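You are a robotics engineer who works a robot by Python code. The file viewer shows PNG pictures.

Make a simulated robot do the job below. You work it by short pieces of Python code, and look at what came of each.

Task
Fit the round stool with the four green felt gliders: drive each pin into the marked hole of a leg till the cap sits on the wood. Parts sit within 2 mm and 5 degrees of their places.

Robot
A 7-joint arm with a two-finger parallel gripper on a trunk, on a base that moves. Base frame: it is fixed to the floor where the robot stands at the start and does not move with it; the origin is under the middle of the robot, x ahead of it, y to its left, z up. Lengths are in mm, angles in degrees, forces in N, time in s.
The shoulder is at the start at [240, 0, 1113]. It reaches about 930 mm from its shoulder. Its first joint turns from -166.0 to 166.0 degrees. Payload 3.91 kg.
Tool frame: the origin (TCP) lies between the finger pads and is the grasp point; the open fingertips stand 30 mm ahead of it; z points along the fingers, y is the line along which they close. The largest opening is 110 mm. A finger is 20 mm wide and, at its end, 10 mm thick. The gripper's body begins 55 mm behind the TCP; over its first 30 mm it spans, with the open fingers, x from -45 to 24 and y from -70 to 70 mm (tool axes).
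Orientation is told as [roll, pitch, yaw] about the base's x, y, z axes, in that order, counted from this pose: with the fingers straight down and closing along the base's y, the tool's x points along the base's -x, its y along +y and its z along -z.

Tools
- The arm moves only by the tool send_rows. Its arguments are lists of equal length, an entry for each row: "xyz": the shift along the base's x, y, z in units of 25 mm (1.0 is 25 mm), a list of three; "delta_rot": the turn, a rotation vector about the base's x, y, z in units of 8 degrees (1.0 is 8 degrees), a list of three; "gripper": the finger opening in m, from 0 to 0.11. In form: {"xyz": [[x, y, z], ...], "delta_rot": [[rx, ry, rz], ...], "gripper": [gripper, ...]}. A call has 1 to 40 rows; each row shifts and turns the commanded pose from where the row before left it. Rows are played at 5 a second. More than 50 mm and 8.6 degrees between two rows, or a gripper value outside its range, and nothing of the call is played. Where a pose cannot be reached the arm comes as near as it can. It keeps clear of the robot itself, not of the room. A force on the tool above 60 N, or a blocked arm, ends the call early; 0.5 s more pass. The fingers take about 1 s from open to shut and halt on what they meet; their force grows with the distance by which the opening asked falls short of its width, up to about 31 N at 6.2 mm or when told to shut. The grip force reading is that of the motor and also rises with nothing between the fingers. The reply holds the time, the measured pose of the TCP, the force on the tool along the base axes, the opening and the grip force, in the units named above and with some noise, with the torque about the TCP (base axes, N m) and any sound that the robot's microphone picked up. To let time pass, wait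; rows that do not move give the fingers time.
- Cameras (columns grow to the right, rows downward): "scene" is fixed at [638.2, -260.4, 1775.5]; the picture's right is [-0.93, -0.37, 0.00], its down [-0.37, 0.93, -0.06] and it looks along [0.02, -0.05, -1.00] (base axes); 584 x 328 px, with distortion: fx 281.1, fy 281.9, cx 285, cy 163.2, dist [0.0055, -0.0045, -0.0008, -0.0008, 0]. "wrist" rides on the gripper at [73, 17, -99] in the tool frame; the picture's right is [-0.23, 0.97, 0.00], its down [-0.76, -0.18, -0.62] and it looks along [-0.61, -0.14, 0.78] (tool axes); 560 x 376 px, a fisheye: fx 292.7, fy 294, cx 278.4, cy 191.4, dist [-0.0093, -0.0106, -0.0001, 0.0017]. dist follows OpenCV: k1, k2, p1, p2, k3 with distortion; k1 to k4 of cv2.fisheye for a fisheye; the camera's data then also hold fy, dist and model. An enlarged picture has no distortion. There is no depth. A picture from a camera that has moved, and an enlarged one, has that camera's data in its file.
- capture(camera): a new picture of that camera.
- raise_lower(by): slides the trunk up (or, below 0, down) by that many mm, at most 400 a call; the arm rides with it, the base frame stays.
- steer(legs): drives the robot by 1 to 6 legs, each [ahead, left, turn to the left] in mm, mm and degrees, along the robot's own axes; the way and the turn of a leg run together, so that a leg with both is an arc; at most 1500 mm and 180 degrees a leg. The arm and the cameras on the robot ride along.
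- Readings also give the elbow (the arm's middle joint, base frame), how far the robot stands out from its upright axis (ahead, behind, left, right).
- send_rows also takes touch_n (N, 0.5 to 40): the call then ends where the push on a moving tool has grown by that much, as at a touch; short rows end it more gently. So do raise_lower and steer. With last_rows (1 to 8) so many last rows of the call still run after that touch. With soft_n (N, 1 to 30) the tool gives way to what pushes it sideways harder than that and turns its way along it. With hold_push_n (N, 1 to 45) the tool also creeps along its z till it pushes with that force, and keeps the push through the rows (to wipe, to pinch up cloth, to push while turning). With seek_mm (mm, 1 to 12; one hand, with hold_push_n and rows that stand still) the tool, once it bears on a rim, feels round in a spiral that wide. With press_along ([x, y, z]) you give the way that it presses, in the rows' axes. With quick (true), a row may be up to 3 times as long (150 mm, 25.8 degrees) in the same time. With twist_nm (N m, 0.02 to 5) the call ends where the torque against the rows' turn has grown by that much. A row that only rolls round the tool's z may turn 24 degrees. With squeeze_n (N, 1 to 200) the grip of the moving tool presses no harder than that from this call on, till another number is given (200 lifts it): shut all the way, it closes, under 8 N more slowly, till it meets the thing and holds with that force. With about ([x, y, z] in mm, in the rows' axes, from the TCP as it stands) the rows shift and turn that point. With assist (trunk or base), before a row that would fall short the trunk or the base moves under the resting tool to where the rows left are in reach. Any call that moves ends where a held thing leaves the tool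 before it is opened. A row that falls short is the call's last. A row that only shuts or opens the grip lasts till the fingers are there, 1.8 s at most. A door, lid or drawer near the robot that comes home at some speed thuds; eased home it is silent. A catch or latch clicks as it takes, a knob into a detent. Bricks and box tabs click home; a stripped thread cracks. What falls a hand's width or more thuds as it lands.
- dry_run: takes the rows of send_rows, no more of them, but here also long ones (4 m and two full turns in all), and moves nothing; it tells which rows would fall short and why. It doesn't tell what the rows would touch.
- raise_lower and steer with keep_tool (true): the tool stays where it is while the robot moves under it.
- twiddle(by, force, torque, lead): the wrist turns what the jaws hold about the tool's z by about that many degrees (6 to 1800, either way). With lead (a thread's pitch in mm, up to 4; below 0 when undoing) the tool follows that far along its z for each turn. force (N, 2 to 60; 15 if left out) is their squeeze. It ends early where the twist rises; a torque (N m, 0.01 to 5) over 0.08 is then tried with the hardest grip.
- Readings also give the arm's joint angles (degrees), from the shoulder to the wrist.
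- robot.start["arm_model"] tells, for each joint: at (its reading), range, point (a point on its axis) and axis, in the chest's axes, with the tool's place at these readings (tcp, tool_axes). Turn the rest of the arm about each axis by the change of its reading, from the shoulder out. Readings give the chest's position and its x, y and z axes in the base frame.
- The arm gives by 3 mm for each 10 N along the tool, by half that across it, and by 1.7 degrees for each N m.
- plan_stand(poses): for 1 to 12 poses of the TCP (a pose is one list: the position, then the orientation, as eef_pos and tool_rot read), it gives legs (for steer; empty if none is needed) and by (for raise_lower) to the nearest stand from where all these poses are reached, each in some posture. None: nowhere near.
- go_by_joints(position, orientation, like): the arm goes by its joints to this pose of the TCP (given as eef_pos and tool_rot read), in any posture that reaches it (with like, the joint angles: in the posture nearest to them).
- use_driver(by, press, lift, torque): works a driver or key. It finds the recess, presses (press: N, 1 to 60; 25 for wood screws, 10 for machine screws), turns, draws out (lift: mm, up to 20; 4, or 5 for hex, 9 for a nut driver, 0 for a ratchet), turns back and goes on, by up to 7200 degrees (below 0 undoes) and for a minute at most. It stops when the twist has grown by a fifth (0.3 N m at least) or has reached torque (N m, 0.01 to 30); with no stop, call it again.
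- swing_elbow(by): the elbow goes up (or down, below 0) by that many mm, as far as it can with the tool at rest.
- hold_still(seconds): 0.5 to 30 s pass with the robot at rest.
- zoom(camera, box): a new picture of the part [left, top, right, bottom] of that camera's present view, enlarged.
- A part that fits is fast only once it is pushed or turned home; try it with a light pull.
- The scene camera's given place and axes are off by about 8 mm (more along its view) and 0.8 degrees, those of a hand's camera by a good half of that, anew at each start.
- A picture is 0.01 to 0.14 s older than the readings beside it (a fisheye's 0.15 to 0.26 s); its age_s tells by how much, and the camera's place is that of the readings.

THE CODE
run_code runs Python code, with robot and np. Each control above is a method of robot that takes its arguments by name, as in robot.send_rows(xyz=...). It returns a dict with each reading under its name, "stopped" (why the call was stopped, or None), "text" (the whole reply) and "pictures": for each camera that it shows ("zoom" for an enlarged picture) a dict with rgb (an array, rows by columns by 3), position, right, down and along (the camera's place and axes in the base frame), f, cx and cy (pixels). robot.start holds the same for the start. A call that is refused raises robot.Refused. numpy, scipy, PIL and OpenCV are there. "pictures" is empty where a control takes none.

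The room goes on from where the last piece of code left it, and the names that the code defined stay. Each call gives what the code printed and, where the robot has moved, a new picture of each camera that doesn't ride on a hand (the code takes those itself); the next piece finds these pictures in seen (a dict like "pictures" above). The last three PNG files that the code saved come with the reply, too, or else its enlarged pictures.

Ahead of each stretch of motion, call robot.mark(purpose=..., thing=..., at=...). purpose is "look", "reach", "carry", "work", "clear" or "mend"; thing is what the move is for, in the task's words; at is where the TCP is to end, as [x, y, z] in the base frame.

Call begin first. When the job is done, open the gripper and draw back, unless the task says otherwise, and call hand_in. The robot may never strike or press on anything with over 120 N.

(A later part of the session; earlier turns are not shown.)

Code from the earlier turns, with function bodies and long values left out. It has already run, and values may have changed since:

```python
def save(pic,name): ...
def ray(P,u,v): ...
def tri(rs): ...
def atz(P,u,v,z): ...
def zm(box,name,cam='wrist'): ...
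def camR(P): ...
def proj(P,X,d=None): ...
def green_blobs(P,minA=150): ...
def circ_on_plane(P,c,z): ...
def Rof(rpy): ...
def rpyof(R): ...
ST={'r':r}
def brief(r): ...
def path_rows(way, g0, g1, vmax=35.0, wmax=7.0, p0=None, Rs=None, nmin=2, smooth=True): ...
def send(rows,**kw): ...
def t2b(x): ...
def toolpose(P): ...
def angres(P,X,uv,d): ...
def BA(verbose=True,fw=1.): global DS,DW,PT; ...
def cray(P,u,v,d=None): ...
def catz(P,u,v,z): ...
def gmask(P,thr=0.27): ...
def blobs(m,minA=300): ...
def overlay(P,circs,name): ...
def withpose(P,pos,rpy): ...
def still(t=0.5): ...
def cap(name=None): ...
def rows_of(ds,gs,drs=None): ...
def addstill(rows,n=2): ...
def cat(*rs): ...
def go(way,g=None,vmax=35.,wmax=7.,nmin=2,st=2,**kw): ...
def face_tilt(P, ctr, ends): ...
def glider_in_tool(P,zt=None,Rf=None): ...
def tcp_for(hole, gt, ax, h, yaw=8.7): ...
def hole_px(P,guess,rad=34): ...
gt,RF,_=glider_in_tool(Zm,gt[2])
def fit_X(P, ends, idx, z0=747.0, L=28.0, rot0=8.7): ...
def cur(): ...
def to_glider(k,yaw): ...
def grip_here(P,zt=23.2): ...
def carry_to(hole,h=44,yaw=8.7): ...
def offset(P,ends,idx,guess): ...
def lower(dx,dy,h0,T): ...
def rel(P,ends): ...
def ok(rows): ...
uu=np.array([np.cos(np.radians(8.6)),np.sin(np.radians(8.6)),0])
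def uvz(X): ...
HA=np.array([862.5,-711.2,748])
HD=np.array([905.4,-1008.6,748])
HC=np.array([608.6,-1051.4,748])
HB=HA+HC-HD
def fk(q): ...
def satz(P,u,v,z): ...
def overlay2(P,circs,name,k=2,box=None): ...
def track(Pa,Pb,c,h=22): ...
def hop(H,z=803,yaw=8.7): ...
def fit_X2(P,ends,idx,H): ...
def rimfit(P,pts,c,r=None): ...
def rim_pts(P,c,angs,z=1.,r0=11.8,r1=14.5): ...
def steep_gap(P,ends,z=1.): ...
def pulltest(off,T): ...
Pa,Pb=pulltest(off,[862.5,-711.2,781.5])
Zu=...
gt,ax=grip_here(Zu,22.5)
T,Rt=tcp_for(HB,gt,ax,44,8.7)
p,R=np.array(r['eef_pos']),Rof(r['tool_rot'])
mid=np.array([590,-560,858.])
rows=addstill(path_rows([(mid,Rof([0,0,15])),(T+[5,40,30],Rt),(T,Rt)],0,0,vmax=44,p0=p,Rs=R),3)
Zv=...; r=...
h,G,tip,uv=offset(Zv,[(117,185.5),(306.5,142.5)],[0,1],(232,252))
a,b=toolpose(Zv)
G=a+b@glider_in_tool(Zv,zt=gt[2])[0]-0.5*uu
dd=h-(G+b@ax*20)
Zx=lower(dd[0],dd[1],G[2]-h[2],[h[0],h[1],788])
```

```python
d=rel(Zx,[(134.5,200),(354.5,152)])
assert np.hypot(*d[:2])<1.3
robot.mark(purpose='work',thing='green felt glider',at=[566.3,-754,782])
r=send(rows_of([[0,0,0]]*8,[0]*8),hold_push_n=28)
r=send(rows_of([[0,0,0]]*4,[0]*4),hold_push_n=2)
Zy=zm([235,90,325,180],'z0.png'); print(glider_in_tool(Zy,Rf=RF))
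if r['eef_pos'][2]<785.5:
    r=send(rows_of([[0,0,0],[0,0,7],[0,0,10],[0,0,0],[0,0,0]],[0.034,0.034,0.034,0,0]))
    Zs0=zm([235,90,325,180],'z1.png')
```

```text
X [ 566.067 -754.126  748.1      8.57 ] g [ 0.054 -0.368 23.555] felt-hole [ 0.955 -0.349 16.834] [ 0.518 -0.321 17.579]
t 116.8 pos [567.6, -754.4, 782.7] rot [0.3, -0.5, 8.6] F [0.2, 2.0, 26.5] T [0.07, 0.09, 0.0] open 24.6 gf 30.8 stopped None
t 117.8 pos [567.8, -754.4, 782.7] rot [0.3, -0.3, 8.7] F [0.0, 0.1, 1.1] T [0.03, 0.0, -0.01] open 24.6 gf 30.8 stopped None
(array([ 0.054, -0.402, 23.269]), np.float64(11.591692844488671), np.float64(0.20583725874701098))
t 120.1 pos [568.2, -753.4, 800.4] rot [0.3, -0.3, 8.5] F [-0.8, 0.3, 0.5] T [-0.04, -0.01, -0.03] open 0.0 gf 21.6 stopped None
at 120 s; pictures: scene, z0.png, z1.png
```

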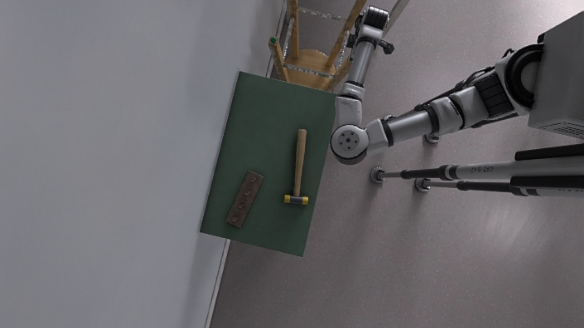

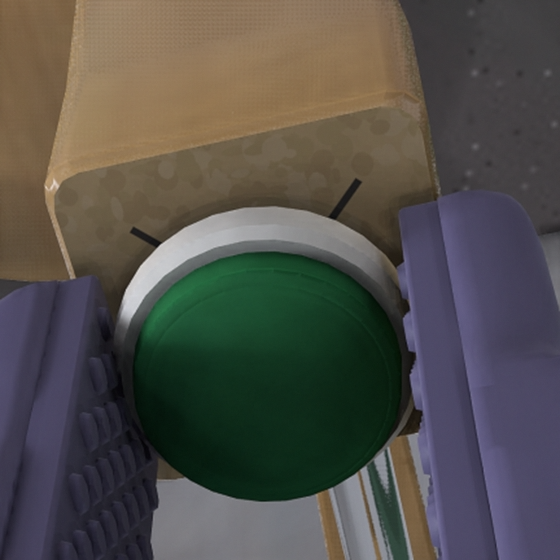

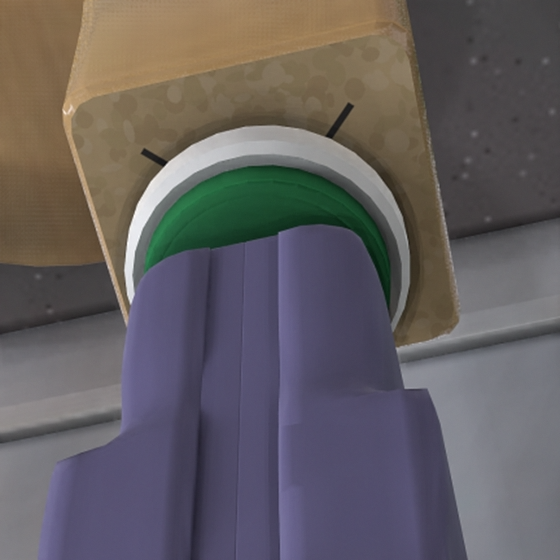

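```python
print(steep_gap(Zs0,[(142,151),(351,104.5)],6))
robot.mark(purpose='work',thing='green felt glider',at=[567.5,-754,788])
r=send(rows_of([[-0.3,0,-2],[-0.3,0,-2]]+[[0,0,0]]*7,[0]*9),hold_push_n=45); print(r['text'].split('\n')[-1],r.get('mean force'))
for i in range(3):
    F=r['contact_force'][2] if i==0 else r['mean force'][2]
    if F>52.5: break
    n=min(6,(54.5-F)/2.3)
    r=send(rows_of([[0,0,-n/3]]*3+[[0,0,0]]*2,[0]*5)); print(r['mean force'], r['text'].split('\n')[-1])
    if r['stopped']: break
Zs1=zm([235,90,325,180],'z1.png')
```

```text
(np.float64(6.42), np.float64(0.17))
t 122.3 pos [566.7, -754.2, 790.8] rot [0.2, -0.9, 8.6] F [0.9, 1.3, 37.4] T [0.04, -0.06, 0.01] open 0.0 gf 20.9 stopped None
chest axes: [[0.9886, 0.1507, 0.0023], [-0.1507, 0.9886, -0.0008], [-0.0024, 0.0005, 1.0]] [0.29, 1.63, 40.39]
t 123.4 pos [567.4, -753.5, 788.0] rot [0.2, -1.0, 8.6] F [-0.2, 4.6, 49.5] T [0.13, 0.02, -0.01] open 0.0 gf 21.5 stopped None
[-0.37, 4.19, 50.36] heard: snap
t 124.5 pos [567.4, -753.6, 787.9] rot [0.2, -1.0, 8.6] F [0.5, 4.3, 52.1] T [0.17, 0.09, 0.01] open 0.0 gf 21.1 stopped None
[0.02, 4.12, 52.29] chest axes: [[0.9886, 0.1507, 0.0031], [-0.1507, 0.9886, -0.0012], [-0.0033, 0.0007, 1.0]]
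t 125.6 pos [567.3, -753.4, 787.8] rot [0.1, -1.0, 8.6] F [1.7, 3.5, 54.7] T [0.07, 0.09, -0.02] open 0.0 gf 21.3 stopped None
[0.9, 2.93, 54.43] chest axes: [[0.9886, 0.1507, 0.0032], [-0.1507, 0.9886, -0.0012], [-0.0033, 0.0007, 1.0]]
at 126 s; pictures: scene, z1.png
```

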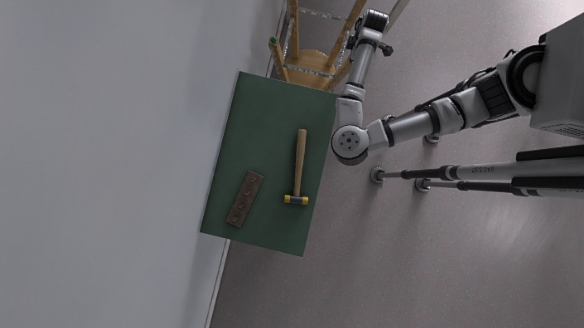

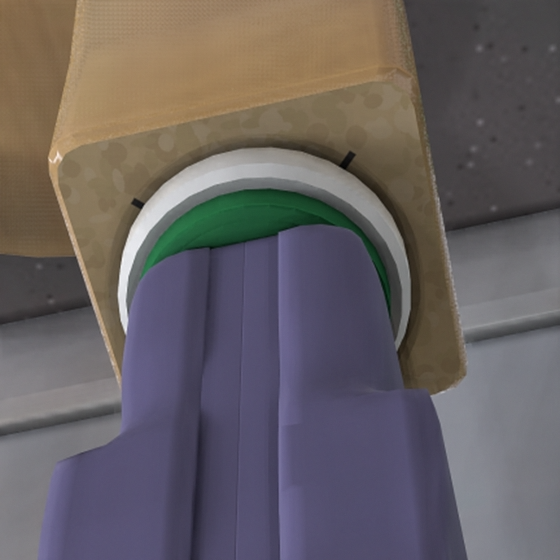

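```python
E=[np.array([132,200.]),np.array([353,152.5])]
print('B',steep_gap(Zs1,E))
r=send(rows_of([[0,0,0]]*4,[0]*4),hold_push_n=2)
Zs2=zm([235,90,325,180],'z1.png'); t=track(Zs1,Zs2,(260,125),20); print(t)
x,e=fit_X(Zs2,[E[0]+t[:2],E[1]+t[:2]],[0,1]); a,b=toolpose(Zs2); off=(a+b@[0,-0.38,30])-x[:3]; print('tips-hole',off)
Pa,Pb=pulltest(off,[566.5,-754,781.5])
Zc5=zm([0,186,4,246],'z2.png')
```

```text
B (np.float64(0.5), np.float64(0.16))
t 126.6 pos [567.5, -753.3, 788.3] rot [0.2, -0.5, 8.6] F [2.4, -0.5, 3.4] T [-0.03, -0.06, -0.01] open 0.0 gf 21.8 stopped None
[-1.25 -1.45  0.99]
tips-hole [ 1.396 -0.021  9.864]
t 128.9 pos [564.4, -755.0, 783.7] rot [0.3, -0.2, 8.6] F [1.2, -2.7, 0.7] T [-0.03, 0.02, -0.01] open 24.3 gf 30.9 stopped None
t 130.0 pos [564.5, -755.0, 783.7] rot [0.3, -0.1, 8.7] F [0.9, -3.6, -10.0] T [-0.06, -0.05, -0.01] open 24.3 gf 30.9 stopped None
[1.9, -3.85, -9.53] chest axes: [[0.9886, 0.1507, -0.0007], [-0.1507, 0.9886, 0.0004], [0.0007, -0.0003, 1.0]]
at 130 s; pictures: scene, z0.png, z1.png, z2.png
```

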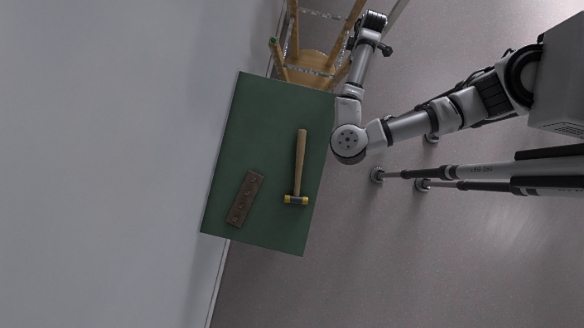

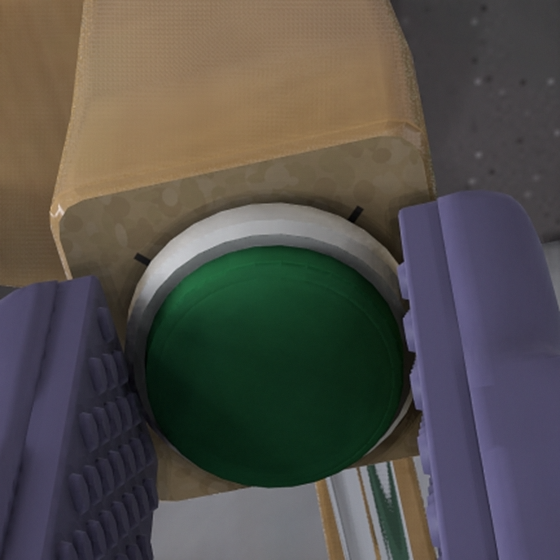

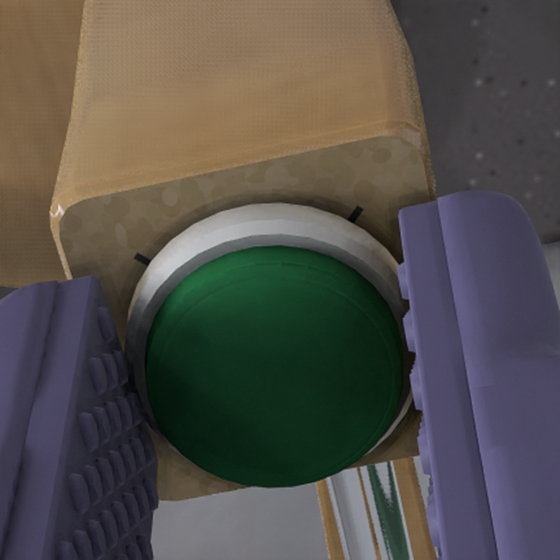

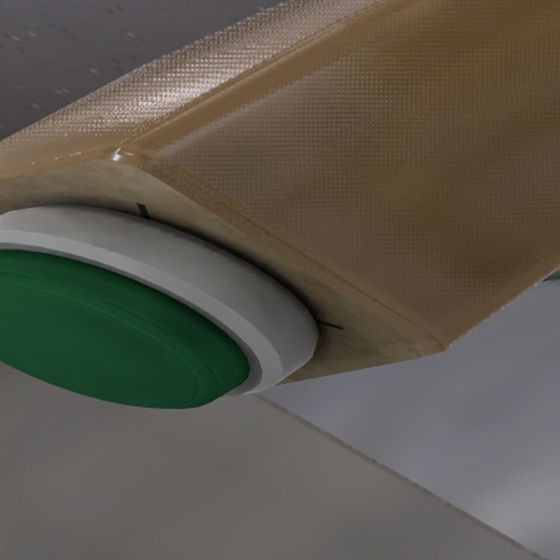

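```python
c,e=fit_X2(Zc5,[(140,204),(342,327.5)],[1,2],HC)
o,_=cray(Zc5,280,280); an0=np.degrees(np.arctan2(*(o-c)[1::-1]))
pts=rim_pts(Zc5,c,np.arange(an0-60,an0+50,6),z=0.7,r0=11.5,r1=14.5); print('C side',rimfit(Zc5,pts,c),rimfit(Zc5,pts,c,12.65))
print('B',steep_gap(Pb,[(135,255),(361,207.5)]))
p,R=cur(); T=np.array([560,-720,960.])
rows=addstill(cat(rows_of([[0,0,-4],[0,0,0],[0,0,10]],[0.04,0.045,0.055]),path_rows([(p+[0,0,60],R),(T,R)],0.055,0.11,vmax=40,p0=p+[0,0,10],Rs=R)),3)
if ok(rows):
    robot.mark(purpose='clear',thing='round stool',at=T.tolist())
    r=send(rows); print(r['text'].split('\n')[-1])
    W17=cap('w17.png')
    for n,H in zip('ABCD',(HA,HB,HC,HD)): print(n,proj(W17,H,DW))
    zm([260,20,360,80],'z0.png','scene'); zm([190,60,350,265],'z1.png','scene')
```

```text
C side (array([ 0.602, 12.413]), np.float64(0.24813829910265303)) (array([ 0.723, 13.   ]), np.float64(0.2517895488309962))
B (np.float64(0.79), np.float64(0.03))
13 every row is in reach
t 133.1 pos [559.2, -718.4, 958.6] rot [0.3, -0.5, 8.6] F [0.2, 0.6, 0.2] T [0.0, -0.03, 0.01] open 110.0 gf 0.1 stopped None
chest axes: [[0.9886, 0.1507, 0.0], [-0.1507, 0.9886, 0.0], [0.0, 0.0, 1.0]]
camtool [ 558.67 -718.43  958.34] [ 0.3  -0.49  8.7 ]
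A [295.873 250.64 ]
B [244.759  70.671]
C [ 55.473 138.871]
D [144.086 268.364]
at 133 s; pictures: scene, w17.png, z0.png, z1.png
```

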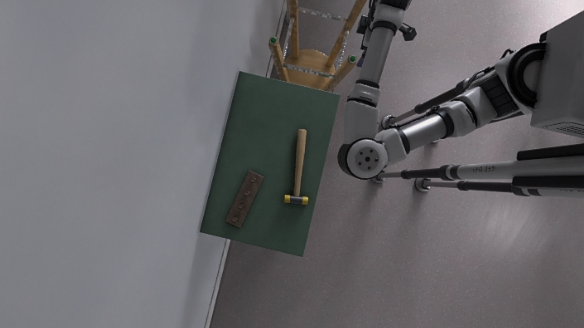

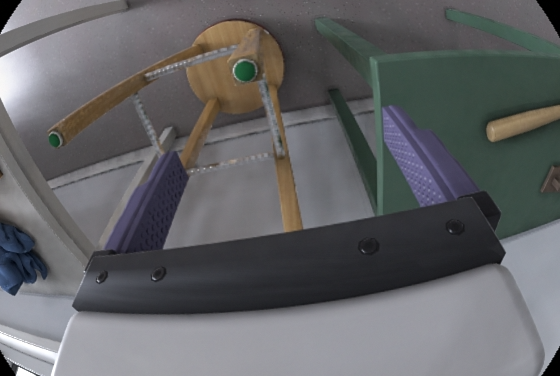

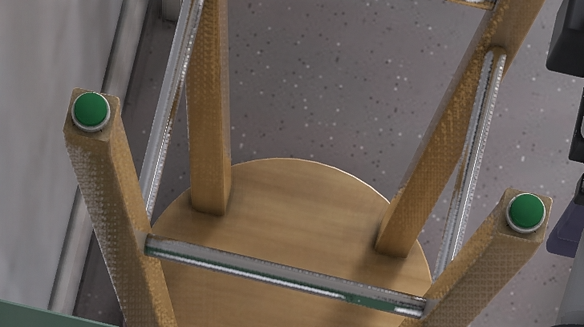

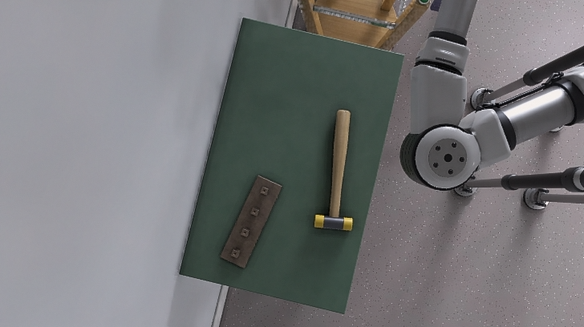

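Request:
hand_in()

```text
Handed in.
```

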